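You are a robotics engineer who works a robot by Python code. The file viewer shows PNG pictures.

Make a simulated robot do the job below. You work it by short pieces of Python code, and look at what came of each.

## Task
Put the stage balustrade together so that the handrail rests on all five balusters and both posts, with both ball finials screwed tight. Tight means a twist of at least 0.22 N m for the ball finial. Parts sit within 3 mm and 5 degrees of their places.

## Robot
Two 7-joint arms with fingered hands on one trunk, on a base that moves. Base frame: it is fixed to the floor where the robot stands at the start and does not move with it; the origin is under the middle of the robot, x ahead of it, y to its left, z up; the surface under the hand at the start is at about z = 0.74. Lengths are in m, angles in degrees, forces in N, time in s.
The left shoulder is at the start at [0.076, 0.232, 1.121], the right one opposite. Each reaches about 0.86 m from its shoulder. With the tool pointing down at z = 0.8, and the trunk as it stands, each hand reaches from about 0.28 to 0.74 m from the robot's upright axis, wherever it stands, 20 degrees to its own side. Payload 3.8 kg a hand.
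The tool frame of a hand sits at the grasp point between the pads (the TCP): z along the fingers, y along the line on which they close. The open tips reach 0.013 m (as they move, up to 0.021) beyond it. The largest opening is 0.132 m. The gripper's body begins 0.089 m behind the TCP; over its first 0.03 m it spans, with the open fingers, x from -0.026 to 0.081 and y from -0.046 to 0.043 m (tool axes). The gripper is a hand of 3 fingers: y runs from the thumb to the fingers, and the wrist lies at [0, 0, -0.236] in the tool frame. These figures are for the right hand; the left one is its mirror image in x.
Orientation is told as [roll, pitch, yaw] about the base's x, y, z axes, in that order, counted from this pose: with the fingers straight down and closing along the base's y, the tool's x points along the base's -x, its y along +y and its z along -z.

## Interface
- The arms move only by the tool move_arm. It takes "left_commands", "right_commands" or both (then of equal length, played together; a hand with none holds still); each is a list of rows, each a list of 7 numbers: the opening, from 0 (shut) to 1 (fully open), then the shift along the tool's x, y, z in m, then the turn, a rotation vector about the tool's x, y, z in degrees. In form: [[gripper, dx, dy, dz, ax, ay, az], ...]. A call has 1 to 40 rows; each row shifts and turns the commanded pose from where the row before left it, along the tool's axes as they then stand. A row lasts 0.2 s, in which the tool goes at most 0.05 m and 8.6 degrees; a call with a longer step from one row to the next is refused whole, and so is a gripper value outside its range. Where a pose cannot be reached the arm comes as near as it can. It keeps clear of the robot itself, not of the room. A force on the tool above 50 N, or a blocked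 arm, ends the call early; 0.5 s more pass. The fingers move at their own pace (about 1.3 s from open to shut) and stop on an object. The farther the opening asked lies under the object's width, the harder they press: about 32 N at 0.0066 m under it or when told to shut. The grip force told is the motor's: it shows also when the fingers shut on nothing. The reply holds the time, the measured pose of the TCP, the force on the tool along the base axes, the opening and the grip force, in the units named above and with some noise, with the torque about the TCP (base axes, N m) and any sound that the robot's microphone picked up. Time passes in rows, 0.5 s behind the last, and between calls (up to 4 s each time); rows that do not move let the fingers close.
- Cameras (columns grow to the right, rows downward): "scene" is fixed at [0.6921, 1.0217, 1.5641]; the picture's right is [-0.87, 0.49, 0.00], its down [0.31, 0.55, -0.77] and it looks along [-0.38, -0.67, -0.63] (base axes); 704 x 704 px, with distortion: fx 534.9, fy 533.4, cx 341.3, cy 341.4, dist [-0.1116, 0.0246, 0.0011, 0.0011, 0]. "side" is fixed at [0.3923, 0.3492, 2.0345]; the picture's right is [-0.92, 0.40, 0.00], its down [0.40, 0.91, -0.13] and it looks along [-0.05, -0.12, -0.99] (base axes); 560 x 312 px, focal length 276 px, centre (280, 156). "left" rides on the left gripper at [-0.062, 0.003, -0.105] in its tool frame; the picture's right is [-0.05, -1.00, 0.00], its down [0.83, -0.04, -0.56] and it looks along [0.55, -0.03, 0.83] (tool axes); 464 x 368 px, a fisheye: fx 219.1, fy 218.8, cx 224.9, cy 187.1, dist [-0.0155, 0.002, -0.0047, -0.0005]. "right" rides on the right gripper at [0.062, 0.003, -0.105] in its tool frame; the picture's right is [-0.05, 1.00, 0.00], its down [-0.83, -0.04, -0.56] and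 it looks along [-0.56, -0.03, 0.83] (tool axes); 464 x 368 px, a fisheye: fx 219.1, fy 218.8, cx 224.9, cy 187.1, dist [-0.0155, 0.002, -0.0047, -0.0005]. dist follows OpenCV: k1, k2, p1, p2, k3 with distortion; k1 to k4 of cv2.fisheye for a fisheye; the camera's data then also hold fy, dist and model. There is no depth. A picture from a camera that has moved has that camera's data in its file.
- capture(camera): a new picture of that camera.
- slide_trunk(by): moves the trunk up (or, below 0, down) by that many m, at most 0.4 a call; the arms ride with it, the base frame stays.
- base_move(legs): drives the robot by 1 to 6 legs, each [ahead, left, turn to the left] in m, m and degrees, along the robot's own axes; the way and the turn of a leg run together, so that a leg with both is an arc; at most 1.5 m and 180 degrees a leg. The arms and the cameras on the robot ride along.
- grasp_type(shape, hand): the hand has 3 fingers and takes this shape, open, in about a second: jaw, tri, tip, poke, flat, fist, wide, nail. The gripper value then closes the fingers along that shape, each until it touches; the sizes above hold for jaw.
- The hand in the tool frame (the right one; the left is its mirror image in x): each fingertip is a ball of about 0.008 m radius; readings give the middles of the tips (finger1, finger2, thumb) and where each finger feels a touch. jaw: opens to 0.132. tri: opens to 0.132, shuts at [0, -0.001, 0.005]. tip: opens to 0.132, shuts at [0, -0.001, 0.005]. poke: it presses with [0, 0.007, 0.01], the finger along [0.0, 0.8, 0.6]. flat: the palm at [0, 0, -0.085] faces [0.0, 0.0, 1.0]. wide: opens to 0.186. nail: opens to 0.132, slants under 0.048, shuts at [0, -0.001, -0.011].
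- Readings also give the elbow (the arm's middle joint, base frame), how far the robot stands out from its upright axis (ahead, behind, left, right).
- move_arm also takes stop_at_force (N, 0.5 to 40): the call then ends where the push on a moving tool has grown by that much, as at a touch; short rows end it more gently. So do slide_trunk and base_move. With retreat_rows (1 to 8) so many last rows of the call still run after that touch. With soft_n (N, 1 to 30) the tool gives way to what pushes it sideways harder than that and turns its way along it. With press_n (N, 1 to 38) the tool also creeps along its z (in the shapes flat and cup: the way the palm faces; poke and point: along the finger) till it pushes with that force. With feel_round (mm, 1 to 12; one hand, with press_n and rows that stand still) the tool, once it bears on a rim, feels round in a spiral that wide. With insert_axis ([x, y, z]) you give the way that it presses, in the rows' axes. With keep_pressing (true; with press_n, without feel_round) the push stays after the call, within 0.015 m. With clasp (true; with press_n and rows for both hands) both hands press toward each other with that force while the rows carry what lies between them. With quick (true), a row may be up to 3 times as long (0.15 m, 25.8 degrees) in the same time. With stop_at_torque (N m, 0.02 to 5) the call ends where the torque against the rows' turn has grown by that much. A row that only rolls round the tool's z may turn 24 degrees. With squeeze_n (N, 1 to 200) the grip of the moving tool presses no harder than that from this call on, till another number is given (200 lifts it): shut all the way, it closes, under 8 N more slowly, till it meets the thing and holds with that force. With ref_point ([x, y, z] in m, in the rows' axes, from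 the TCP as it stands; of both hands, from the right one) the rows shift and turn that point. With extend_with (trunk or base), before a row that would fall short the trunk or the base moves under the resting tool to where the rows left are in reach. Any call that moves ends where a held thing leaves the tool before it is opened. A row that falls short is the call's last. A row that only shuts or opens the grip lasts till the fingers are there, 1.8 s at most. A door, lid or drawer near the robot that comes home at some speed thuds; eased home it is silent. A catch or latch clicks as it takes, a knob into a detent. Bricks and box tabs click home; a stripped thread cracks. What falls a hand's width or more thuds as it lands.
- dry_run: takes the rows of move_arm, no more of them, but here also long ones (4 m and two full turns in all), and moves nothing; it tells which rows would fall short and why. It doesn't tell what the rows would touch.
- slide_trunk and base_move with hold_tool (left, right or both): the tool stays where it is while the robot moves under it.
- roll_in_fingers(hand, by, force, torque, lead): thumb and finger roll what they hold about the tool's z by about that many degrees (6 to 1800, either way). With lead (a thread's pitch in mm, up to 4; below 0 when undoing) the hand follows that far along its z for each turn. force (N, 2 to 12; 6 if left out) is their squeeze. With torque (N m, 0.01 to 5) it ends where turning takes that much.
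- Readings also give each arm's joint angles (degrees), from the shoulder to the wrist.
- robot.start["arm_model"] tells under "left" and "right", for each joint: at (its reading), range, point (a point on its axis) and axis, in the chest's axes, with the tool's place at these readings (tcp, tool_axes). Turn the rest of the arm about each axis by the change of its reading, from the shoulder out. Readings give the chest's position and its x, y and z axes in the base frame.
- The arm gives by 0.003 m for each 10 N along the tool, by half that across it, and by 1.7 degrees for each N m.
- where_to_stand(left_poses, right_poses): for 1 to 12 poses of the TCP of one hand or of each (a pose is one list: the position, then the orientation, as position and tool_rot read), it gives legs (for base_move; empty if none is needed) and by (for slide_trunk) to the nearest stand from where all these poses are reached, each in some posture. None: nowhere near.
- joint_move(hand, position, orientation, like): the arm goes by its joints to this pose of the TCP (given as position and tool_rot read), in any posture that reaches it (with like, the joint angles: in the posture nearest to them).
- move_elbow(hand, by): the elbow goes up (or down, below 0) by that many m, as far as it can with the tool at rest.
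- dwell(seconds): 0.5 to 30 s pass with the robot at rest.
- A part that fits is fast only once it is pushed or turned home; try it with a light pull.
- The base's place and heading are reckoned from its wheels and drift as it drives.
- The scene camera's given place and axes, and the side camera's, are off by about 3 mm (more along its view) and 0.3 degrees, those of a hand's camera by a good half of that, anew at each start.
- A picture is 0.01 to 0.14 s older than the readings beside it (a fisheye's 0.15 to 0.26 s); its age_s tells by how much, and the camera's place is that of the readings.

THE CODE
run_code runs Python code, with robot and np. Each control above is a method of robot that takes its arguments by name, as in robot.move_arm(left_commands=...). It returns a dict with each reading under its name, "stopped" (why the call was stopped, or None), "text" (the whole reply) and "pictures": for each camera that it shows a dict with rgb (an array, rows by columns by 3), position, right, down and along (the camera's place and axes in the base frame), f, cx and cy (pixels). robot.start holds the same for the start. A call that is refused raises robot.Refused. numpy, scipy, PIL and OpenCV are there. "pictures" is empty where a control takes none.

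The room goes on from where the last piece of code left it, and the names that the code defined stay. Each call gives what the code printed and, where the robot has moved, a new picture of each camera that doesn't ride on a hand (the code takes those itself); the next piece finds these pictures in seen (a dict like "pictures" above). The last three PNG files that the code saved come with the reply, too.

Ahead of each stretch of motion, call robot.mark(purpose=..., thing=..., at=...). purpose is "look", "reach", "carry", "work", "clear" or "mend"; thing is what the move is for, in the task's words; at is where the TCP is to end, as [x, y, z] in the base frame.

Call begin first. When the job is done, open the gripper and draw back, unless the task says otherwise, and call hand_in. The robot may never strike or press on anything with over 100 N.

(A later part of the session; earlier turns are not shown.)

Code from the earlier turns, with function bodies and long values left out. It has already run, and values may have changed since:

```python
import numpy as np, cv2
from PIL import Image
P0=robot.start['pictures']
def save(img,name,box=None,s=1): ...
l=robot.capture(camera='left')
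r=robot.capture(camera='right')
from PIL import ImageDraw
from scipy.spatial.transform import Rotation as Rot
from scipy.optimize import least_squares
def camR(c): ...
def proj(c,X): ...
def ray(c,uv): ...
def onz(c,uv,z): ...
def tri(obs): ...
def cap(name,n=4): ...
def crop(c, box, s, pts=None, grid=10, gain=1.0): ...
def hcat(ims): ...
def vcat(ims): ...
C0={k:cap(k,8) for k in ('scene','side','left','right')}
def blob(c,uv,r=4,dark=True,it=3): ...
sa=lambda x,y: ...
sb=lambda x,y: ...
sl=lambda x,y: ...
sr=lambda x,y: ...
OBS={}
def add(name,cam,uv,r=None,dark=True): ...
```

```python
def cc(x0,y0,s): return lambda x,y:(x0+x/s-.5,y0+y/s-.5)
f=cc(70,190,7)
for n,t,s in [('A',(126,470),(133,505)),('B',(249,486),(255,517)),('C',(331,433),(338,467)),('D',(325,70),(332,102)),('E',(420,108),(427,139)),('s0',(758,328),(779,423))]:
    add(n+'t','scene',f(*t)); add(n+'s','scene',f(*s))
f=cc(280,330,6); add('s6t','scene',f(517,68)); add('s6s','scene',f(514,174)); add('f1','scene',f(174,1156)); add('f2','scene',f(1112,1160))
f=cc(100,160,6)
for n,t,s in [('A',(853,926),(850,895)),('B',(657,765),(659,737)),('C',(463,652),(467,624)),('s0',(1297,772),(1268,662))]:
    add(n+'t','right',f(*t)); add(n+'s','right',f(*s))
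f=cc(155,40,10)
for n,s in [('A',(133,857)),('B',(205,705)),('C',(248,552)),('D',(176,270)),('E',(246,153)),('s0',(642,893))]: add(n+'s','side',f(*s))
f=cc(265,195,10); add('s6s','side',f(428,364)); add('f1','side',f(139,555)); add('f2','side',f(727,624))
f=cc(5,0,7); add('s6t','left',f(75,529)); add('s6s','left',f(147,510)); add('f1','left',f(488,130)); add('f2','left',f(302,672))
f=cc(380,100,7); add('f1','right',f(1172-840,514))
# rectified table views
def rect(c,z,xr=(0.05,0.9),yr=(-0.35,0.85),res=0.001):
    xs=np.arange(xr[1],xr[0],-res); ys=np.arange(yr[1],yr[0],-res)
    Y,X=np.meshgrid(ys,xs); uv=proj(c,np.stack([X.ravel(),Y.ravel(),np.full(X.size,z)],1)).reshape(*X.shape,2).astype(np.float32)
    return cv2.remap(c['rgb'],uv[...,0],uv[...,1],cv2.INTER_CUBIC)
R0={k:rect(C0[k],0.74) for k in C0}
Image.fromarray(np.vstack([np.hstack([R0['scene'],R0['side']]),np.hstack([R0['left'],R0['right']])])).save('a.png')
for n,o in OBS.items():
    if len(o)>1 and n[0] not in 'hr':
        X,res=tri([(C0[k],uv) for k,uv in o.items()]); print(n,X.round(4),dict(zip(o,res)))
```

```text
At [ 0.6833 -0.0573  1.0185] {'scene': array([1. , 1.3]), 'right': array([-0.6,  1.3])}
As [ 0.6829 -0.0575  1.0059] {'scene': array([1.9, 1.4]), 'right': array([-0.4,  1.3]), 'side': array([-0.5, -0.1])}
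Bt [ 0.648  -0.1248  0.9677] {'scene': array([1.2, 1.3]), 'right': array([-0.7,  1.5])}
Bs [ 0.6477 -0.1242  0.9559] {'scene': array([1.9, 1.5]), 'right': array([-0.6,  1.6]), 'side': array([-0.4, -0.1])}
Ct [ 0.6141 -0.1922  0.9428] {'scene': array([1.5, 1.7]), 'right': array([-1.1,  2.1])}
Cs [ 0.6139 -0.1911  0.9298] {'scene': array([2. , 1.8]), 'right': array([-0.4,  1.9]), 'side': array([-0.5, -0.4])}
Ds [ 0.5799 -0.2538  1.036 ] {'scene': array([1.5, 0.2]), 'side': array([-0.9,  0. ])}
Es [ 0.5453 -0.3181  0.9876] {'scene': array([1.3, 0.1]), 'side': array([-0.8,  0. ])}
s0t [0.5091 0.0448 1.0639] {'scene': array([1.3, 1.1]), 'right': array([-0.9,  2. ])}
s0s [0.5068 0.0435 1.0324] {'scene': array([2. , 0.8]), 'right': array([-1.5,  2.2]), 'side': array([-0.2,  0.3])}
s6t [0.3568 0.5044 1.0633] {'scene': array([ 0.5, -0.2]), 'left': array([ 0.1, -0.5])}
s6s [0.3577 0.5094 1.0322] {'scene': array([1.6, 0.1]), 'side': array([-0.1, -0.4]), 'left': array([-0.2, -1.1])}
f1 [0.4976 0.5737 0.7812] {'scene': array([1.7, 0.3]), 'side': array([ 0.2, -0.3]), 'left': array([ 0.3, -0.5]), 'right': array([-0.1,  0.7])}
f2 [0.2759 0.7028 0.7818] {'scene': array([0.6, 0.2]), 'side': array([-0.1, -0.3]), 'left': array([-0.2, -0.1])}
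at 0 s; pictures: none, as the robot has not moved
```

View /workdir/runs/start0/a.png

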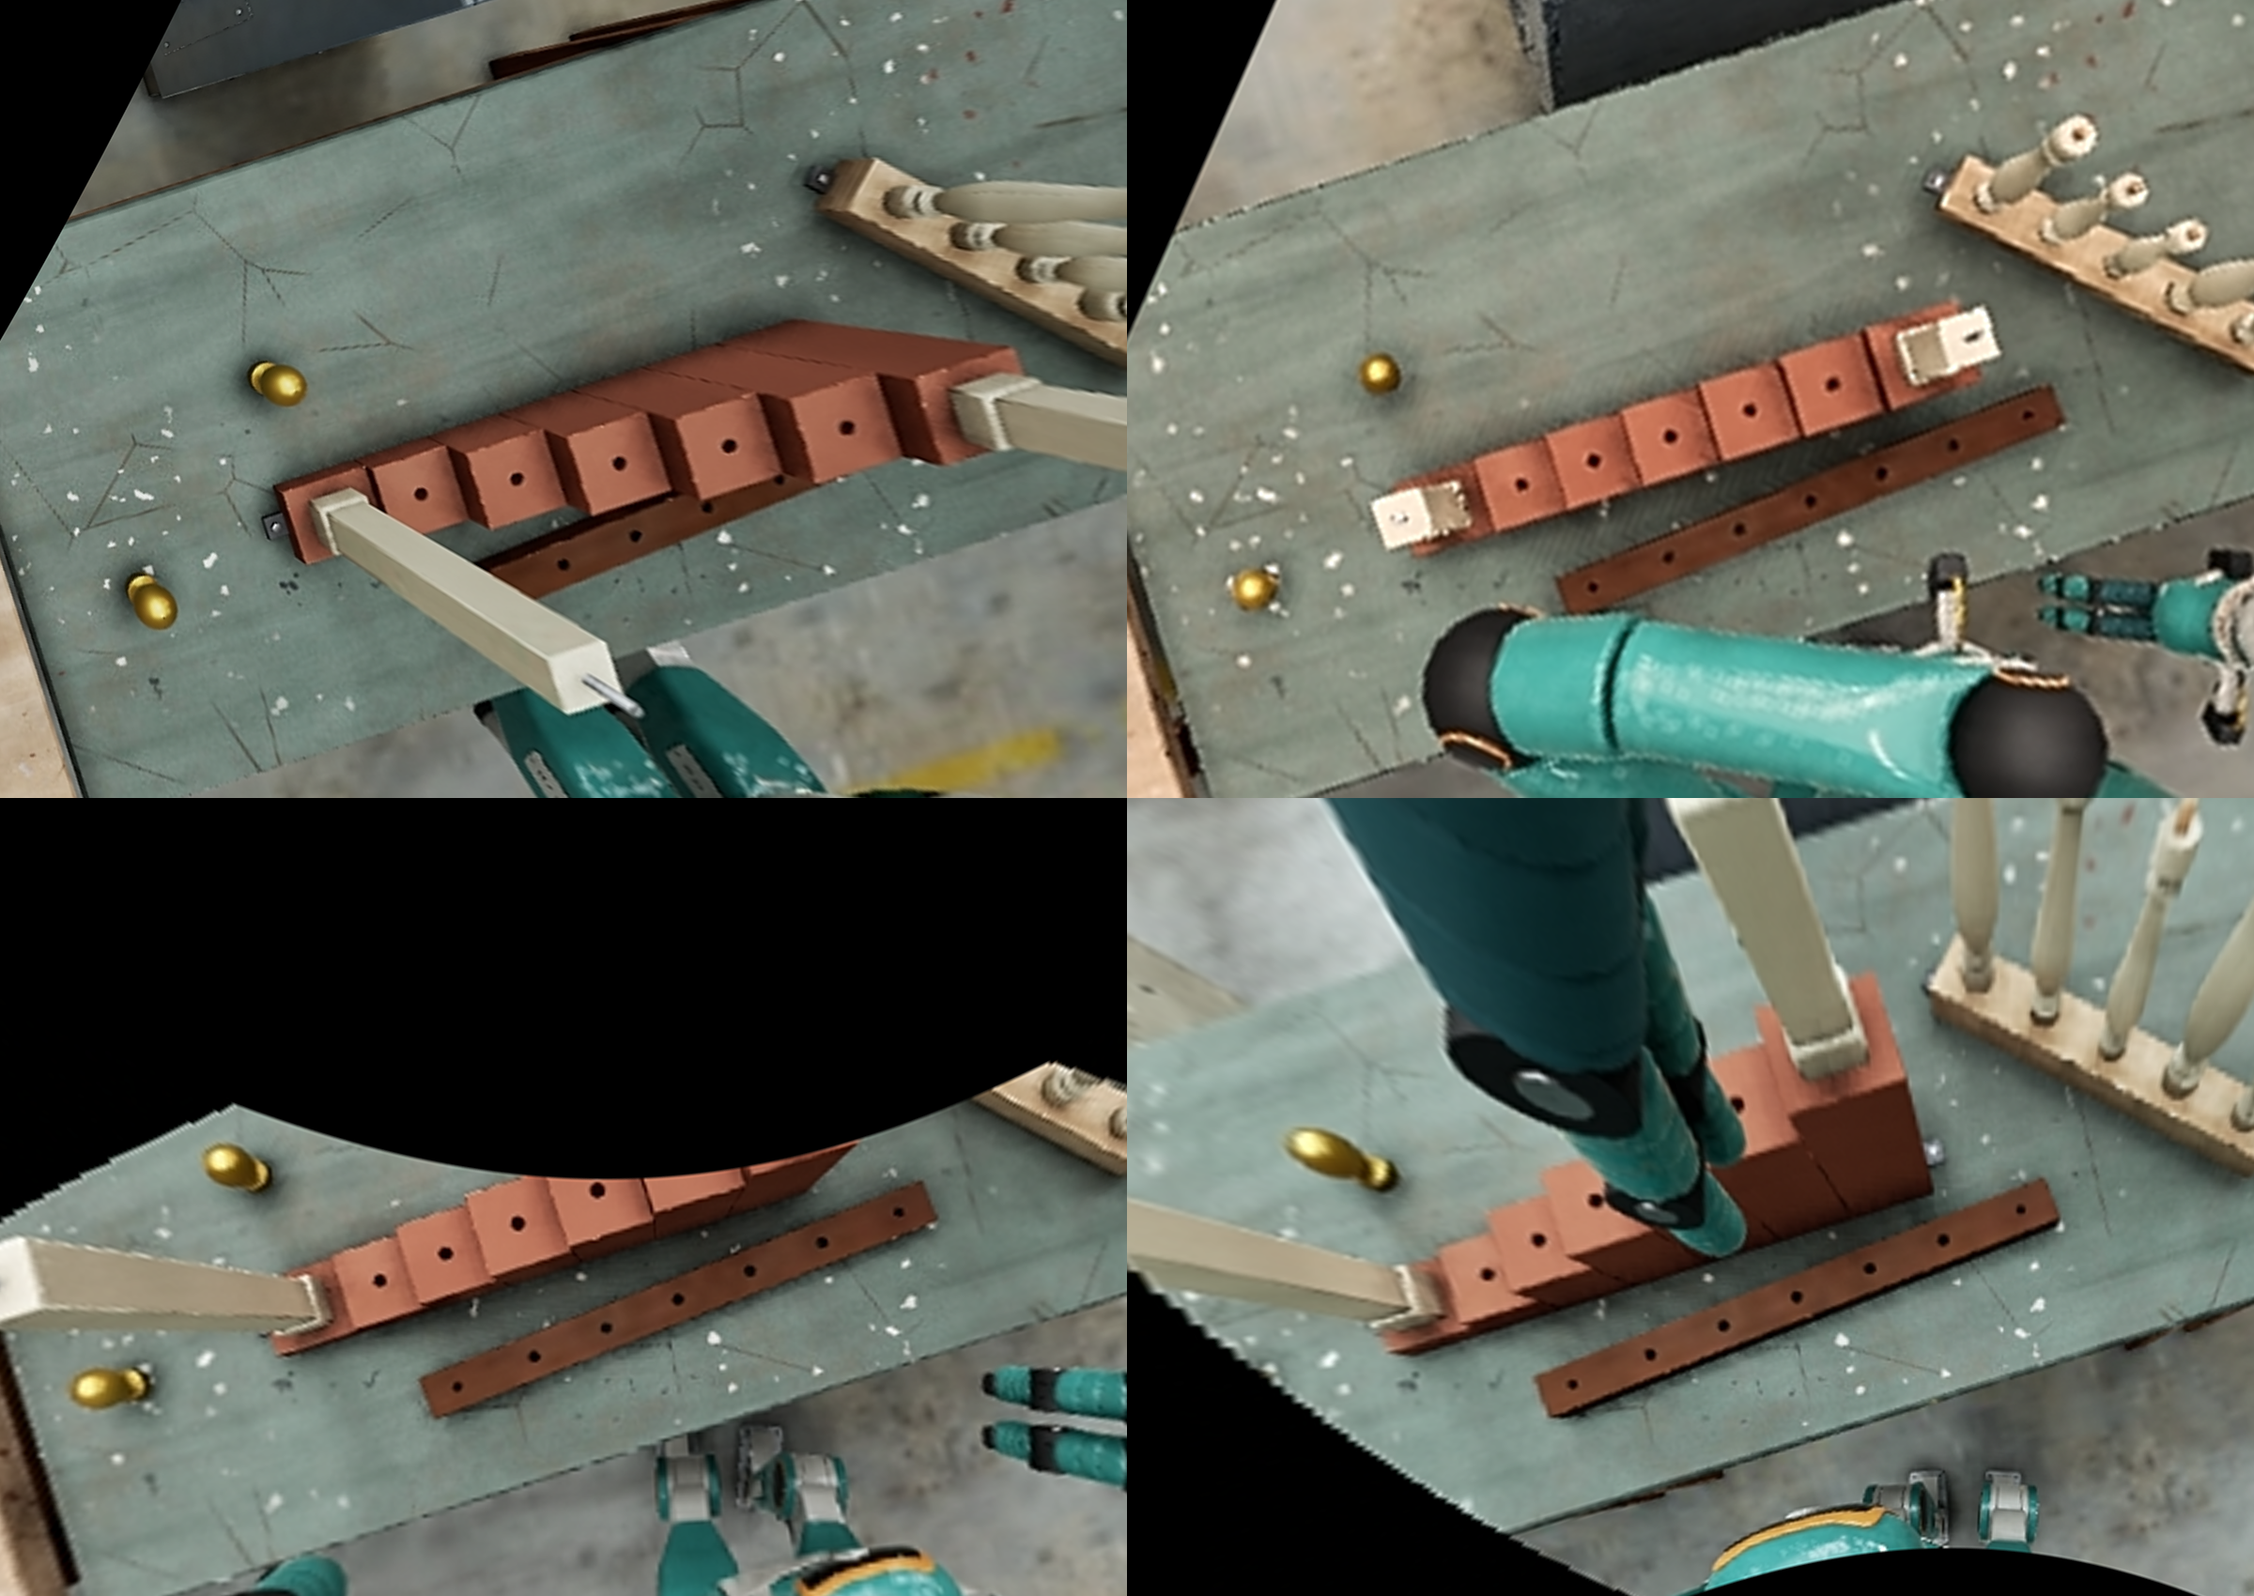

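```python
from scipy import ndimage as ndi
def specks(c,thr=28):
    g=c['rgb'].astype(float); gm=g.min(2)
    bgc=np.stack([ndi.median_filter(g[...,i],15) for i in range(3)],2); bg=bgc.min(2)
    table=(bgc[...,1]>bgc[...,0]+2)&(bgc[...,1]<bgc[...,0]+35)&(bgc[...,1]>70)
    d=gm-bg; lab,n=ndi.label((d>thr)&table); out=[]
    for i,sl_ in enumerate(ndi.find_objects(lab)):
        m=lab==i+1; a=m.sum()
        if a<2 or a>150: continue
        ring=ndi.binary_dilation(m,iterations=3)&~ndi.binary_dilation(m,iterations=2)
        if ring.sum()==0 or np.percentile(np.abs(d[ring]),90)>18: continue
        m2=ndi.binary_dilation(m); w=np.clip(d,0,None)*m2; cy,cx=ndi.center_of_mass(w); out.append((cx,cy,a))
    return np.array(out)
SP={k:specks(C0[k]) for k in C0}
W={k:np.array([onz(C0[k],p[:2],0.74) for p in SP[k]]) for k in C0}
cl=[]
for k in ('scene','left','right','side'):
    for p,X in zip(SP[k],W[k]):
        if not(0.05<X[0]<1.0 and -0.5<X[1]<0.9): continue
        best=None
        for q in cl:
            if k not in q['o'] and np.linalg.norm(q['X']-X)<0.008 and (best is None or np.linalg.norm(q['X']-X)<np.linalg.norm(best['X']-X)): best=q
        if best: best['o'][k]=p[:2]
        else: cl.append({'X':X,'o':{k:p[:2]}})
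cl=[q for q in cl if len(q['o'])>=2]; print(len(cl),[(k,sum(k in q['o'] for q in cl)) for k in C0])
for i,q in enumerate(cl): OBS[f'sp{i}']=q['o']
add('h2','left',sl(408,8),4.5); add('h1','right',(326,191.5),4)
def adj(c,p):
    d=dict(c); R=Rot.from_rotvec(p[3:6]).as_matrix()
    d['position']=c['position']+p[:3]
    for k in('right','down','along'): d[k]=R@c[k]
    return d
names=[n for n in OBS if len(OBS[n])>1]; cams=list(C0)
X0=np.array([tri([(C0[k],uv) for k,uv in OBS[n].items()])[0] for n in names])
def resid(x,show=False):
    cp=x[:24].reshape(4,6); zt=x[24]; zr=x[25]; X=x[26:].reshape(-1,3); out=[]
    for j,k in enumerate(cams):
        c=adj(C0[k],cp[j]); idx=[i for i,n in enumerate(names) if k in OBS[n]]
        e=proj(c,X[idx])-np.array([OBS[names[i]][k] for i in idx])
        sg=np.array([0.15 if names[i][0] in 'hr' else 0.3 for i in idx])
        if show: print(k,np.round(np.sqrt((e**2).mean()),2),np.round(np.median(abs(e)),2))
        out.append((e/sg[:,None]).ravel())
        sp,srr=(0.003,0.3) if k in('scene','side') else (0.002,0.25)
        out.append(cp[j,:3]/sp); out.append(cp[j,3:]/np.radians(srr))
    out.append([(X[i,2]-zt)/0.0003 for i,n in enumerate(names) if n.startswith('sp')])
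    out.append([(X[i,2]-zr)/0.0003 for i,n in enumerate(names) if n in('r1','r2','r3','r4','r5')])
    return np.concatenate(out)
x=np.r_[np.zeros(24),0.74,0.76,X0.ravel()]
sol=least_squares(resid,x,loss='soft_l1',f_scale=2,x_scale=0.001); x=sol.x; resid(x,True)
CP=x[:24].reshape(4,6); print(np.c_[CP[:,:3]*1000,np.degrees(CP[:,3:])].round(2),x[24:26])
PT={n:X for n,X in zip(names,x[26:].reshape(-1,3))}
for n in names:
    if not n.startswith('sp'): print(n,PT[n].round(4))
CA={k:adj(C0[k],CP[j]) for j,k in enumerate(cams)}
```

```text
44 [('scene', 25), ('side', 37), ('left', 25), ('right', 21)]
scene 0.12 0.05
side 0.13 0.06
left 0.1 0.04
right 0.27 0.04
[[-1.01  0.48 -0.41  0.24 -0.05 -0.33]
 [ 0.27  2.82 -0.91 -0.02  0.12 -0.1 ]
 [-0.27 -1.43  1.63  0.06  0.1  -0.05]
 [ 0.6   0.   -0.96 -0.06 -0.07  0.15]] [0.73885644 0.75844193]
h1 [0.4783 0.1281 0.8696]
h2 [0.4554 0.2027 0.844 ]
h3 [0.4308 0.2785 0.8182]
h4 [0.4067 0.3554 0.7934]
h5 [0.3826 0.4315 0.7685]
r0 [ 0.4539 -0.0999  0.758 ]
r1 [ 0.4226 -0.0208  0.7584]
r2 [0.3933 0.0541 0.7585]
r3 [0.364  0.1285 0.7585]
r4 [0.3345 0.2028 0.7584]
r5 [0.3049 0.2773 0.7584]
r6 [0.274  0.3569 0.7581]
At [ 0.6778 -0.055   1.0171]
As [ 0.6788 -0.0555  1.0046]
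Bt [ 0.6427 -0.1216  0.9667]
Bs [ 0.6435 -0.1216  0.9549]
Ct [ 0.6088 -0.188   0.9421]
Cs [ 0.6096 -0.1883  0.9289]
Ds [ 0.5748 -0.2532  1.0302]
Es [ 0.5397 -0.318   0.981 ]
s0t [0.5051 0.046  1.0619]
s0s [0.5039 0.0459 1.0301]
s6t [0.3552 0.5095 1.0611]
s6s [0.3562 0.5132 1.0298]
f1 [0.4966 0.5766 0.7784]
f2 [0.2737 0.7074 0.7782]
at 0 s; pictures: none, as the robot has not moved
```

```python
AM=robot.start['arm_model']
def fk(hand,q,chest):
    m=AM[hand]; R=np.eye(3); t=np.zeros(3); pts=[]; axs=[]
    for i in range(7):
        p=np.array(m['point'][i]); a=np.array(m['axis'][i]); a=a/np.linalg.norm(a)
        pts.append(R@p+t); axs.append(R@a)
        Ri=Rot.from_rotvec(a*np.radians(q[i]-m['at'][i])).as_matrix()
        t=t+R@(p-Ri@p); R=R@Ri
    cp,cR=chest
    T=np.array(m['tool_axes']).T
    return cp+cR@(R@np.array(m['tcp'])+t), cR@R@T, np.array(pts)@cR.T+cp
def chest_of(r): return np.array(r['chest position']),np.array(r['chest axes']).T
ch=chest_of(robot.start)
for h in('left','right'):
    p,R,pts=fk(h,AM[h]['at'],ch); print(h,p.round(4),R.round(3),pts.round(3),np.linalg.norm(pts[3]-pts[1]),np.linalg.norm(pts[5]-pts[3]),sep='\n')
    print('zero',fk(h,[0]*7,(np.zeros(3),np.eye(3)))[2].round(3))
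RD=np.diag([-1.,1,-1])
def Rrpy(rpy): return Rot.from_euler('xyz',rpy,degrees=True).as_matrix()@RD
def rpyR(R): return Rot.from_matrix(R@RD).as_euler('xyz',degrees=True)
U=PT['s6s']-PT['s0s']; U[2]=0; U/=np.linalg.norm(U); N=np.array([U[1],-U[0],0]); print(U,N,np.degrees(np.arctan2(N[1],N[0])))
for uv in [(440,404),(583,492),(300,317)]: X=onz(CA['scene'],uv,0.739); print('edge',X,X@N)
hcat([crop(C0['scene'],(280,150,480,400),4,grid=20),crop(C0['left'],(190,80,350,230),5,grid=20)]).save('d.png')
crop(C0['right'],(170,0,380,60),5,grid=20).save('e.png')
rp=[[*PT[k+'s'][:2],PT[k+'s'][2]+0.03,0,0,-72.5] for k in 'ABCDE']+[[*PT[f'h{i}'][:2],1.06,0,0,-72.5] for i in (1,3,5)]
lp=[[*PT['f1'],0,0,0],[*PT['f2'],0,0,0],[*PT['s0s'][:2],1.12,0,0,0],[*PT['s6s'][:2],1.12,0,0,0]]
print(robot.where_to_stand(right_poses=rp)['text'])
print(robot.where_to_stand(left_poses=lp)['text'])
print(robot.where_to_stand(left_poses=lp+lp,right_poses=rp)['text'])
```

```text
left
[0.2644 0.1512 1.2268]
[[-1.    -0.    -0.001]
 [-0.     1.    -0.002]
 [ 0.001 -0.002 -1.   ]]
[[0.052 0.175 1.094]
 [0.076 0.233 1.123]
 [0.132 0.293 1.174]
 [0.267 0.411 1.314]
 [0.278 0.334 1.377]
 [0.265 0.152 1.463]
 [0.265 0.152 1.408]]
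0.3236777406136001
0.29908328650546906
zero [[ 0.02   0.174  0.   ]
 [ 0.02   0.243  0.   ]
 [ 0.02   0.243 -0.097]
 [ 0.05   0.243 -0.322]
 [ 0.02   0.243 -0.418]
 [ 0.02   0.243 -0.62 ]
 [ 0.02   0.243 -0.675]]
right
[ 0.2952 -0.071   1.1006]
[[-1.     0.     0.001]
 [ 0.     1.     0.   ]
 [-0.001  0.    -1.   ]]
[[ 0.052 -0.173  1.094]
 [ 0.08  -0.233  1.113]
 [ 0.169 -0.266  1.132]
 [ 0.38  -0.32   1.195]
 [ 0.37  -0.238  1.251]
 [ 0.295 -0.071  1.337]
 [ 0.295 -0.071  1.282]]
0.3237496275530715
0.2990511207907981
zero [[ 0.02  -0.174  0.   ]
 [ 0.02  -0.243 -0.   ]
 [ 0.02  -0.243 -0.097]
 [ 0.05  -0.243 -0.322]
 [ 0.02  -0.243 -0.418]
 [ 0.02  -0.243 -0.62 ]
 [ 0.02  -0.243 -0.675]]
[-0.30144821  0.95348255  0.        ] [0.95348255 0.30144821 0.        ] 17.544606743578296
edge [0.11349928 0.44066326 0.739     ] 0.2410567353601377
edge [0.0221257  0.75595302 0.739     ] 0.24897714912519825
edge [0.23431292 0.01487291 0.739     ] 0.22789669139432656
legs: [[0.075, 0.225, 0.0], [0.0, 0.0, 15.0]]
by: 0.0
legs: [[0.075, 0.0, 0.0]]
by: 0.0
legs: None
by: None
at 0 s; pictures: scene, side, d.png, e.png
```

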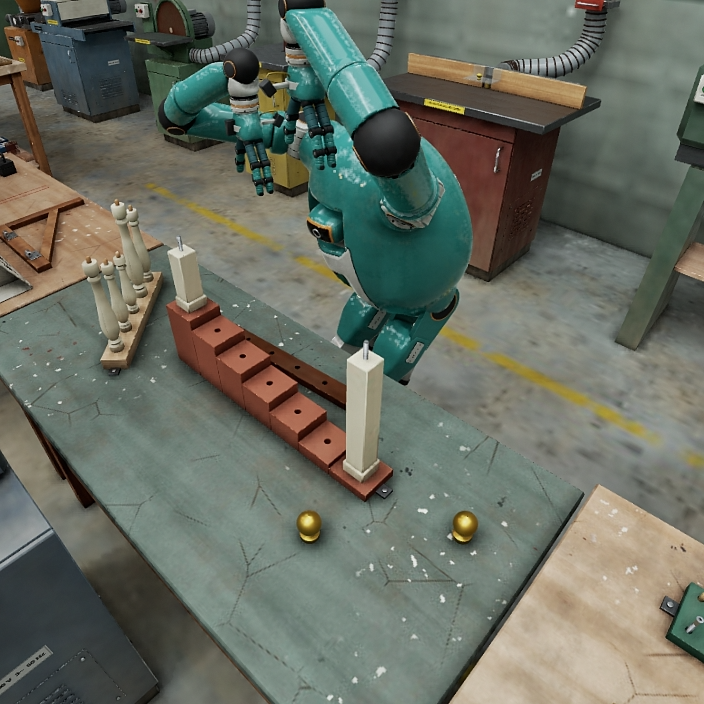

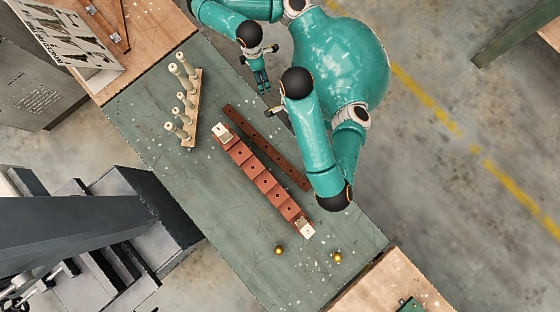

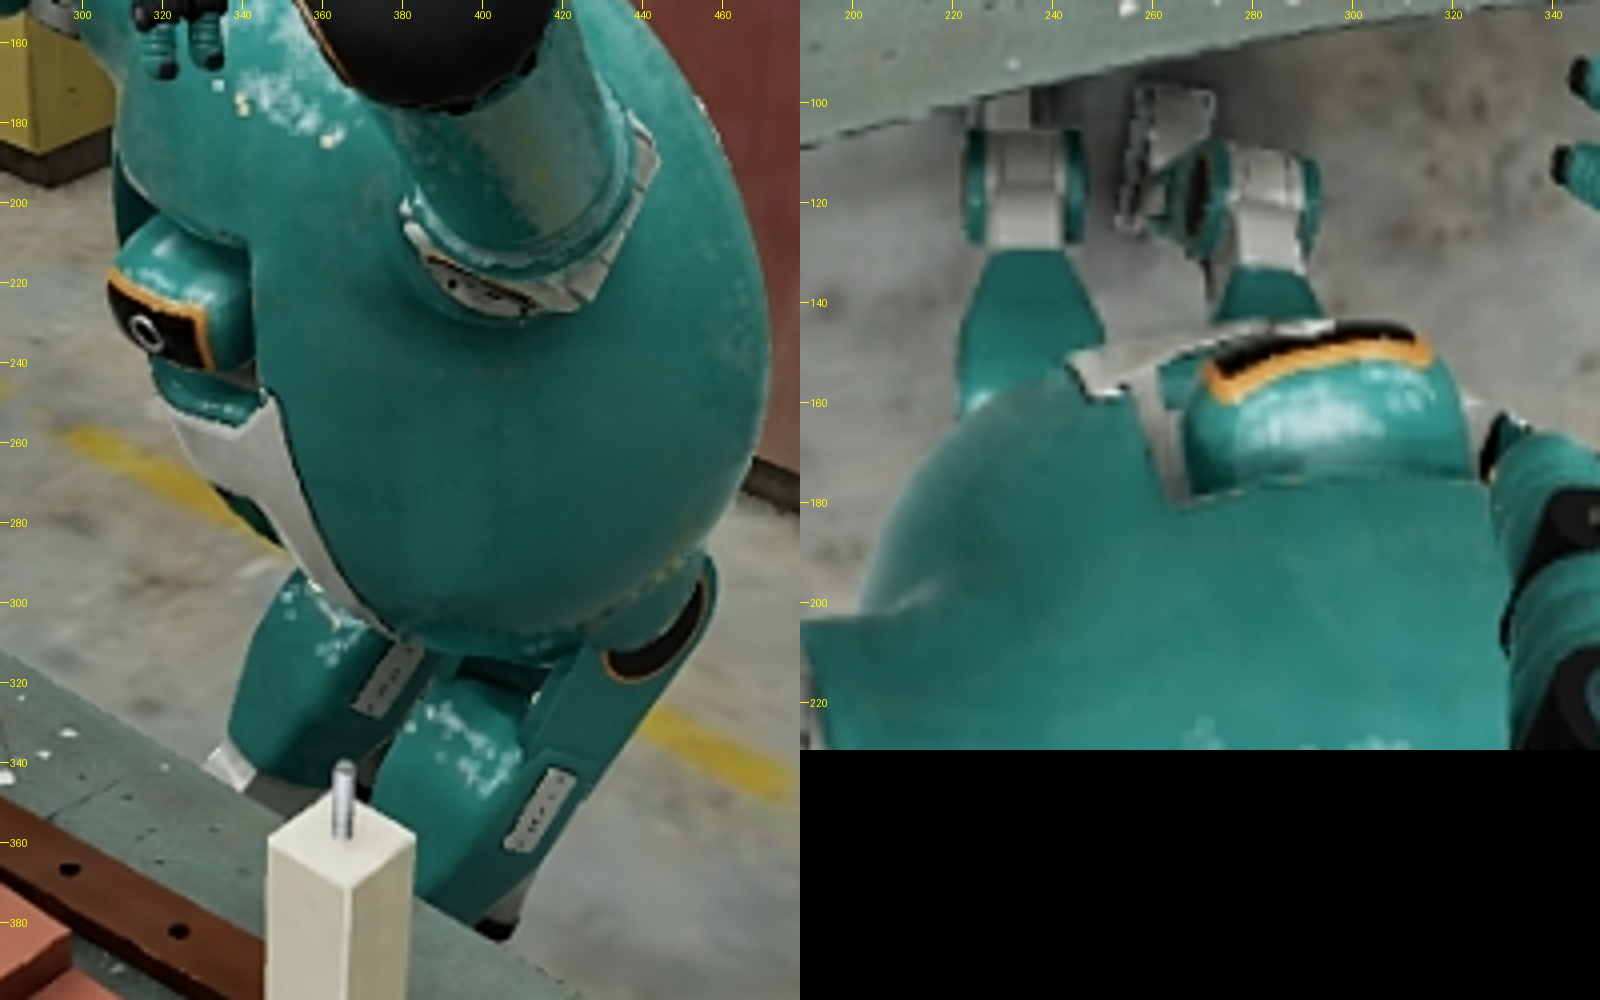

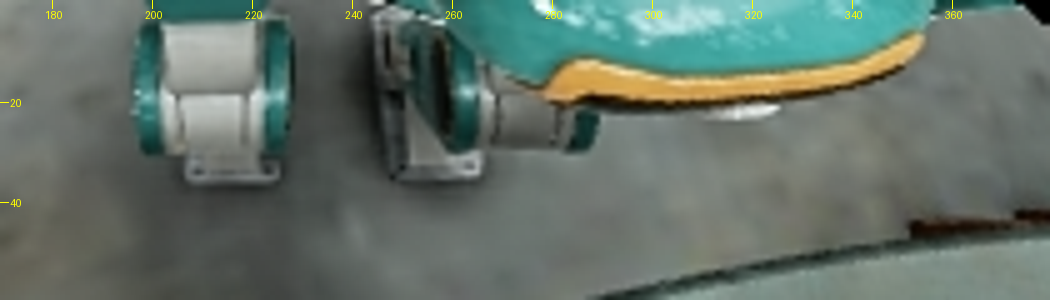

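```python
print('rknee',tri([(CA['left'],(284,109)),(CA['right'],(212,30))]))
print('lknee',tri([(CA['left'],(234,106)),(CA['right'],(275,30))]))
print('head',tri([(CA['scene'],(315,232)),(CA['right'],(317,22)),(CA['left'],(297,146))]))
print('belly',tri([(CA['scene'],(345,250)),(CA['left'],(247,155))]))
def ik(hand,p,R,chest,q0,wq=0.0005):
    lo,hi=np.array(AM[hand]['range']).T
    def f(q):
        pp,RR,pts=fk(hand,q,chest)
        return np.r_[(pp-p)*100,Rot.from_matrix(RR@R.T).as_rotvec()*20,(q-q0)*wq]
    s=least_squares(f,np.clip(q0,lo+0.01,hi-0.01),bounds=(lo,hi),max_nfev=60)
    return s.x,np.linalg.norm(s.fun[:3])/100,np.degrees(np.linalg.norm(s.fun[3:6])/20)
def chest_at(x,y,hd,dz=0.0,ch0=ch):
    Rz=Rot.from_euler('z',hd,degrees=True).as_matrix()
    return Rz@(ch0[0]+[0,0,dz])+[x,y,0],Rz@ch0[1]
def at(n,z): return np.array([*PT[n][:2],z])
for st in [(0.05,0.12,17.5),(0.07,0.14,17.5),(0.08,0.15,15),(0.09,0.12,20)]:
    c=chest_at(*st); print(st, np.array([*st[:2],0])@N)
    for n,z in [('As',1.04),('Ds',1.06),('Es',1.0),('Cs',0.91),('h5',1.05),('h3',1.05),('h1',1.05),('r1',0.75)]:
        q,e,a=ik('right',at(n,z),Rrpy([0,0,-72.5]),c,np.array([90,40,-30,80,-50,100,-100.]))
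        print('  R',n,q.round(0),round(e,4),round(a,1),round(np.linalg.norm(fk('right',q,c)[2][5]-fk('right',q,c)[2][1]),3))
    for n,z in [('f1',0.78),('f2',0.78),('s0s',1.12),('s6s',1.12),('r5',0.75),('h5',1.08)]:
        q,e,a=ik('left',at(n,z),Rrpy([0,0,0]),c,np.array([90,40,-30,80,-50,100,0.]))
        print('  L',n,q.round(0),round(e,4),round(a,1),round(np.linalg.norm(fk('left',q,c)[2][5]-fk('left',q,c)[2][1]),3))
```

```text
rknee (array([ 0.13201766, -0.10595336,  0.43551153]), [array([-0.3,  0.8]), array([-0.3,  1. ])])
lknee (array([0.12872259, 0.10432002, 0.43185446]), [array([ 0. , -0.1]), array([ 0. , -0.1])])
head (array([0.18848011, 0.02195531, 0.97949839]), [array([-0.7, -1.9]), array([-3.8, -1.3]), array([-3.5, -1.3])])
belly (array([0.15090715, 0.10039889, 0.9548475 ]), [array([ 0.3, -0.1]), array([ 0.1, -0.3])])
(0.05, 0.12, 17.5) 0.08384791278111349
  R As [ 100.   75.  -45.   80.  -88.  115. -149.] 0.0 0.0 0.512
  R Ds [  21.  102.   30.   92.  -77.  115. -166.] 0.0 0.0 0.474
  R Es [  -6.   89.   55.   98.  -86.  115. -172.] 0.0027 1.1 0.451
  R Cs [  55.  102.  -30.  102.  -79.   87. -158.] 0.0 0.0 0.436
  R h5 [134.   7. -62.  59. -81. 105. -96.] 0.0 0.0 0.568
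  R h3 [119.  32. -52.  96. -79. 112. -86.] 0.0 0.0 0.461
  R h1 [108.  57. -44. 113. -72. 115. -94.] 0.0 0.0 0.392
  R r1 [  52.   77.  -48.  140. -114.   86. -106.] 0.0 0.0 0.266
  L f1 [  79.   64.  -55.   85. -100.   87.  -71.] 0.0 0.0 0.498
  L f2 [ 53. 106. -56. 108. -83.  59. -88.] 0.0 0.0 0.414
  L s0s [143.   2. -57.  42. -81. 111. -31.] 0.0 0.0 0.6
  L s6s [119.  87. -54. 108. -62. 115. -50.] 0.0 0.0 0.413
  L r5 [  78.   44.  -72.  135. -117.   96.   -2.] 0.0 0.0 0.294
  L h5 [110.  71. -44. 113. -66. 115. -32.] 0.0 0.0 0.392
(0.07, 0.14, 17.5) 0.10894652801665693
  R As [  96.   79.  -42.   86.  -86.  115. -148.] 0.0 0.0 0.493
  R Ds [  -7.  101.   57.   93.  -77.  115. -168.] 0.0 0.0 0.469
  R Es [ -16.   87.   64.  101.  -86.  115. -172.] 0.0068 2.9 0.441
  R Cs [  30.   83.   12.  104.  -94.  109. -158.] 0.0 0.0 0.428
  R h5 [132.  10. -60.  69. -81. 106. -89.] 0.0 0.0 0.544
  R h3 [117.  33. -50. 102. -77. 114. -81.] 0.0 0.0 0.435
  R h1 [107.  59. -41. 119. -69. 115. -91.] 0.0 0.0 0.368
  R r1 [  34.   71.  -29.  144. -117.   95. -111.] 0.0 0.0 0.249
  L f1 [  77.   66.  -54.   92. -101.   87.  -65.] 0.0 0.0 0.472
  L f2 [   8.   77.   13.  112. -104.   92.  -87.] 0.0 0.0 0.397
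  L s0s [144.   0. -56.  44. -80. 111. -27.] 0.0 0.0 0.597
  L s6s [118.  87. -51. 113. -59. 115. -44.] 0.0 0.0 0.392
  L r5 [  77.   39.  -73.  137. -118.  100.    3.] 0.0 0.0 0.284
  L h5 [110.  70. -42. 118. -64. 115. -26.] 0.0 0.0 0.373
(0.08, 0.15, 15) 0.12149583563442864
  R As [  98.   78.  -43.   87.  -86.  115. -148.] 0.0 0.0 0.492
  R Ds [   4.  102.   47.   93.  -77.  115. -169.] 0.0 0.0 0.469
  R Es [ -11.   88.   60.  101.  -86.  115. -172.] 0.0083 3.5 0.441
  R Cs [  58.  108.  -38.  106.  -76.   82. -161.] 0.0 0.0 0.421
  R h5 [132.   8. -59.  71. -81. 106. -88.] 0.0 0.0 0.54
  R h3 [118.  31. -50. 103. -77. 113. -81.] 0.0 0.0 0.432
  R h1 [107.  58. -41. 119. -69. 115. -91.] 0.0 0.0 0.365
  R r1 [  29.   61.  -21.  144. -121.  105. -118.] 0.0 0.0 0.249
  L f1 [  72.   70.  -51.   98. -101.   87.  -62.] 0.0 0.0 0.45
  L f2 [   2.   69.   23.  116. -108.   98.  -88.] 0.0 0.0 0.379
  L s0s [142.   3. -56.  50. -80. 112. -22.] 0.0 0.0 0.588
  L s6s [116.  91. -47. 117. -56. 115. -41.] 0.0 0.0 0.375
  L r5 [  75.   38.  -73.  139. -120.  102.    7.] 0.0 0.0 0.272
  L h5 [108.  72. -39. 122. -61. 115. -21.] 0.0 0.0 0.355
(0.09, 0.12, 20) 0.12198721485662616
  R As [  92.   83.  -38.   94.  -82.  115. -141.] 0.0 0.0 0.468
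  R Ds [  94.  128.  -58.  106.  -64.  100. -170.] 0.0 0.0 0.422
  R Es [ 153.  139. -106.  111.  -86.  115. -172.] 0.0052 2.1 0.399
  R Cs [  23.   79.   22.  112.  -95.  113. -153.] 0.0 0.0 0.398
  R h5 [133.   9. -62.  68. -79. 104. -86.] 0.0 0.0 0.548
  R h3 [118.  31. -50. 103. -77. 113. -76.] 0.0 0.0 0.433
  R h1 [107.  58. -40. 122. -67. 115. -83.] 0.0 0.0 0.355
  R r1 [  25.   51.  -16.  144. -124.  115. -117.] 0.0091 2.7 0.249
  L f1 [  77.   66.  -54.   92. -101.   87.  -68.] 0.0 0.0 0.472
  L f2 [ 55. 109. -60. 111. -83.  57. -90.] 0.0 0.0 0.399
  L s0s [142.   3. -54.  54. -79. 112. -22.] 0.0 0.0 0.579
  L s6s [117.  89. -51. 113. -59. 115. -48.] 0.0 0.0 0.393
  L r5 [  75.   41.  -73.  140. -119.  100.    0.] 0.0 0.0 0.269
  L h5 [109.  71. -41. 119. -63. 115. -29.] 0.0 0.0 0.368
at 0 s; pictures: none, as the robot has not moved
```

```python
def rel(st,p,yaw):
    Rz=Rot.from_euler('z',st[2],degrees=True).as_matrix()
    q=Rz.T@(np.array(p)-[st[0],st[1],0]); return [*map(float,q),0,0,float((yaw-st[2]+180)%360-180)]
def ok(**k):
    r=robot.where_to_stand(**k); return 'ok' if r['legs']==[] and abs(r['by'])<1e-6 else f"{r['legs']} {r['by']}"
for st in [(0.05,0.12,17.5),(0.05,0.17,17.5),(0.07,0.16,20),(0.06,0.14,25)]:
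    print(st,np.array([*st[:2],0])@N)
    park=rel(st,(0.21,0.58,0.88),130)
    for n,z in [('As',1.04),('Ds',1.06),('Es',1.01),('Cs',0.91),('h5',1.06),('h4',1.06),('h1',1.06)]:
        print('  R',n,ok(right_poses=[rel(st,at(n,z),-140)],left_poses=[park]))
    ur=(PT['r6']-PT['r0']); ur/=np.linalg.norm(ur)
    print('  rail',ok(right_poses=[rel(st,PT['r0']+0.062*ur-[0,0,0.005],111.5)],left_poses=[rel(st,PT['r6']-0.062*ur-[0,0,0.005],111.5)]))
    print('  railup',ok(right_poses=[rel(st,at('s0s',1.09)+0.062*U,107.5)],left_poses=[rel(st,at('s6s',1.09)-0.062*U,107.5)]))
    for n,z in [('f1',0.78),('s0s',1.125),('s6s',1.125)]:
        print('  L',n,ok(left_poses=[rel(st,at(n,z),0)],right_poses=[[0.3,-0.4,0.95,0,0,180]]))
```

```text
(0.05, 0.12, 17.5) 0.08384791278111349
  R As [[0.0, -0.075, 0.0]] 0.0
  R Ds ok
  R Es ok
  R Cs ok
  R h5 [[0.0, 0.15, 0.0]] 0.0
  R h4 [[0.0, 0.075, 0.0]] 0.0
  R h1 ok
  rail ok
  railup ok
  L f1 ok
  L s0s [[0.0, -0.075, 0.0], [0.0, 0.0, -15.0]] 0.0
  L s6s ok
(0.05, 0.17, 17.5) 0.09892032327558126
  R As [[0.0, -0.075, 0.0]] 0.0
  R Ds ok
  R Es ok
  R Cs ok
  R h5 [[0.0, 0.0, 15.0]] 0.0
  R h4 ok
  R h1 ok
  rail ok
  railup ok
  L f1 ok
  L s0s [[0.0, -0.225, 0.0]] 0.0
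  L s6s ok
(0.07, 0.16, 20) 0.11497549221444403
  R As ok
  R Ds ok
  R Es ok
  R Cs ok
  R h5 [[0.0, 0.0, 15.0]] 0.0
  R h4 ok
  R h1 ok
  rail ok
  railup ok
  L f1 ok
  L s0s [[0.0, -0.225, 0.0]] 0.0
  L s6s ok
(0.06, 0.14, 25) 0.09941170249777875
  R As ok
  R Ds ok
  R Es ok
  R Cs ok
  R h5 [[0.0, 0.075, 0.0]] 0.0
  R h4 ok
  R h1 ok
  rail ok
  railup ok
  L f1 [] -0.1
  L s0s [[0.0, -0.15, 0.0], [0.0, 0.0, -15.0]] 0.0
  L s6s ok
at 0 s; pictures: scene, side
```

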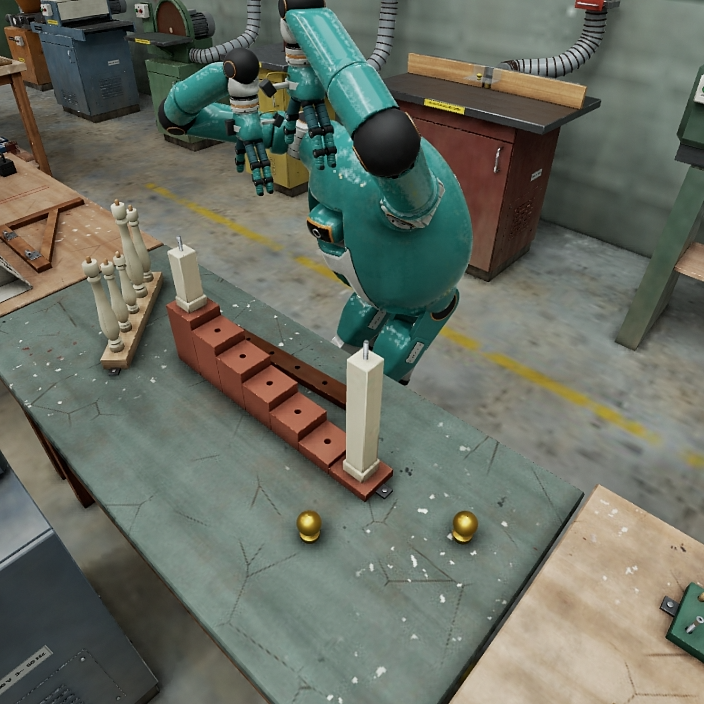

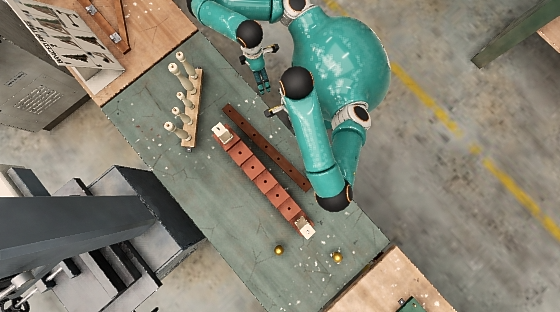

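```python
for st in [(0.05,0.20,22),(0.06,0.20,25),(0.06,0.17,28),(0.065,0.21,20),(0.07,0.18,25),(0.07,0.22,22)]:
    park=rel(st,(0.21,0.62,0.88),130); o=[]
    for n,z in [('As',1.03),('Ds',1.06),('Es',1.01),('h5',1.05)]:
        o.append(n+' '+ok(right_poses=[rel(st,at(n,z),-140)],left_poses=[park]))
    o.append('rail '+ok(right_poses=[rel(st,PT['r0']+0.062*ur-[0,0,0.005],111.5)],left_poses=[rel(st,PT['r6']-0.062*ur-[0,0,0.005],111.5)]))
    o.append('up '+ok(right_poses=[rel(st,at('s0s',1.09)+0.062*U,107.5)],left_poses=[rel(st,at('s6s',1.09)-0.062*U,107.5)]))
    c=chest_at(*st)
    qa=ik('right',at('As',1.03),Rrpy([0,0,-140]),c,np.array([90,40,-30,80,-50,100,-100.]))[0]
    qh=ik('right',at('h5',1.05),Rrpy([0,0,-140]),c,np.array([90,40,-30,80,-50,100,-100.]))[0]
    print(st,round(np.array([*st[:2],0])@N,3),o,qa.round(0),qh.round(0))
```

```text
(0.05, 0.2, 22) 0.108 ['As ok', 'Ds ok', 'Es ok', 'h5 ok', 'rail ok', 'up ok'] [ 84.  92. -36.  84. -84. 112. -91.] [131.  29. -66.  90. -71. 100. -15.]
(0.06, 0.2, 25) 0.117 ['As ok', 'Ds ok', 'Es ok', 'h5 ok', 'rail ok', 'up ok'] [ 75. 100. -30.  89. -79. 108. -90.] [129.  31. -64.  94. -72. 102. -10.]
(0.06, 0.17, 28) 0.108 ['As ok', 'Ds ok', 'Es ok', 'h5 ok', 'rail ok', 'up ok'] [ 76. 104. -35.  92. -76. 105. -86.] [128.  29. -63.  89. -74. 104. -10.]
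(0.065, 0.21, 20) 0.125 ['As ok', 'Ds ok', 'Es ok', 'h5 ok', 'rail ok', 'up ok'] [ 84.  91. -35.  86. -84. 112. -90.] [132.  27. -66.  92. -70.  99. -13.]
(0.07, 0.18, 25) 0.121 ['As ok', 'Ds ok', 'Es ok', 'h5 ok', 'rail ok', 'up ok'] [ 78.  99. -33.  92. -78. 108. -86.] [132.  28. -67.  90. -71. 100. -11.]
(0.07, 0.22, 22) 0.133 ['As ok', 'Ds ok', 'Es ok', 'h5 ok', 'rail ok', 'up ok'] [ 79.  98. -34.  88. -80. 109. -92.] [134.  32. -69.  97. -67.  96. -11.]
at 0 s; pictures: scene, side
```

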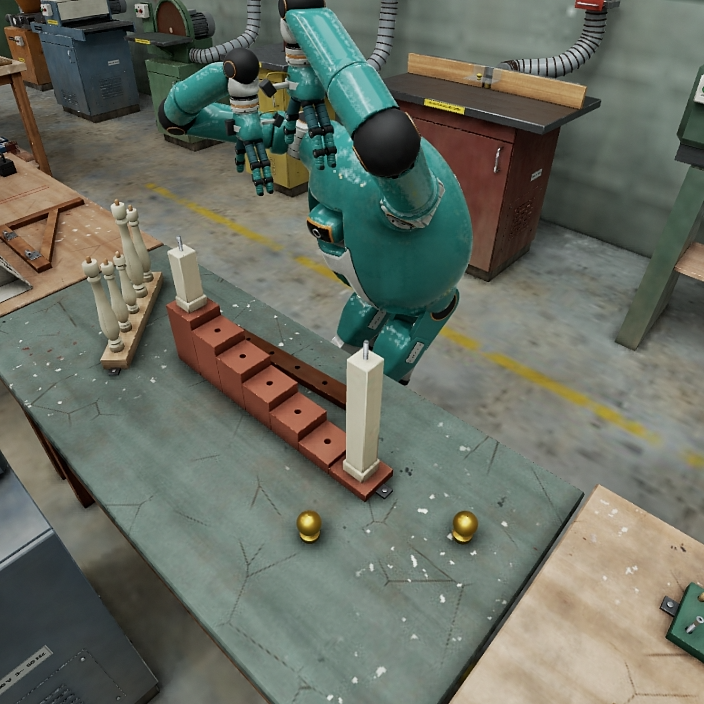

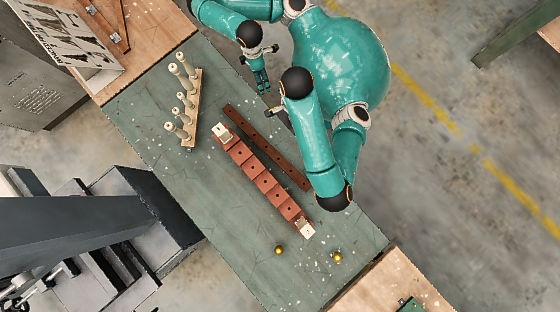

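```python
def leg(dx,dy,th):
    t=np.radians(th)
    V=np.eye(2) if abs(t)<1e-6 else np.array([[np.sin(t)/t,-(1-np.cos(t))/t],[(1-np.cos(t))/t,np.sin(t)/t]])
    a=np.linalg.solve(V,[dx,dy]); return [float(a[0]),float(a[1]),float(th)]
robot.mark(purpose='reach',thing='tallest baluster',at=[0.575,-0.253,1.012])
S=robot.base_move(legs=[leg(0.051,0.20,22)])
print(S['text'])
C1={k:cap(k,4) for k in ('left','right')}
hcat([crop(C1[k],(0,0,464,368),2,pts=proj(C1[k],np.array(list(PT.values()))),grid=0) for k in C1]).save('f.png')
```

```text
time: 2.4
left_position: [0.2417, 0.4387, 1.2256]
left_tool_rot: [-0.1, 0.1, 21.8]
left_wrist_force: [0.8, -0.9, 0.0]
left_moment: [0.01, 0.0, 0.03]
left_opening: 0.1319
left_grip_force: 0.0
left_shape: jaw
left_fingertips: [[-0.0123, 0.074, 0.0051], [0.0121, 0.0739, 0.0054], [-0.0003, -0.0745, 0.0047]]
left_joint angles: [148.3, 70.7, -55.9, 111.7, -34.7, 115.1, 4.3]
left_elbow: [0.1469, 0.6798, 1.312]
right_position: [0.3528, 0.2433, 1.1003]
right_tool_rot: [0.2, -0.2, 21.8]
right_wrist_force: [0.3, -0.3, 0.4]
right_moment: [0.02, 0.01, -0.01]
right_opening: 0.1316
right_grip_force: 0.1
right_shape: jaw
right_fingertips: [[0.0121, 0.0745, 0.0048], [-0.0112, 0.0732, 0.0044], [-0.0002, -0.0741, 0.0032]]
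right_joint angles: [119.3, 46.4, -38.2, 122.6, -56.0, 115.2, -155.8]
right_elbow: [0.5234, 0.0443, 1.1964]
trunk travel left (down, up): [-0.4, 0.082]
robot x, y, heading: [0.0555, 0.203, 21.9]
stands out: [0.454, 0.28, 0.481, 0.393]
chest position: [0.0838, 0.2128, 1.1013]
chest axes: [[0.8496, 0.3398, -0.4035], [-0.371, 0.9286, 0.001], [0.375, 0.1488, 0.915]]
at 2 s; pictures: scene, side, f.png
```

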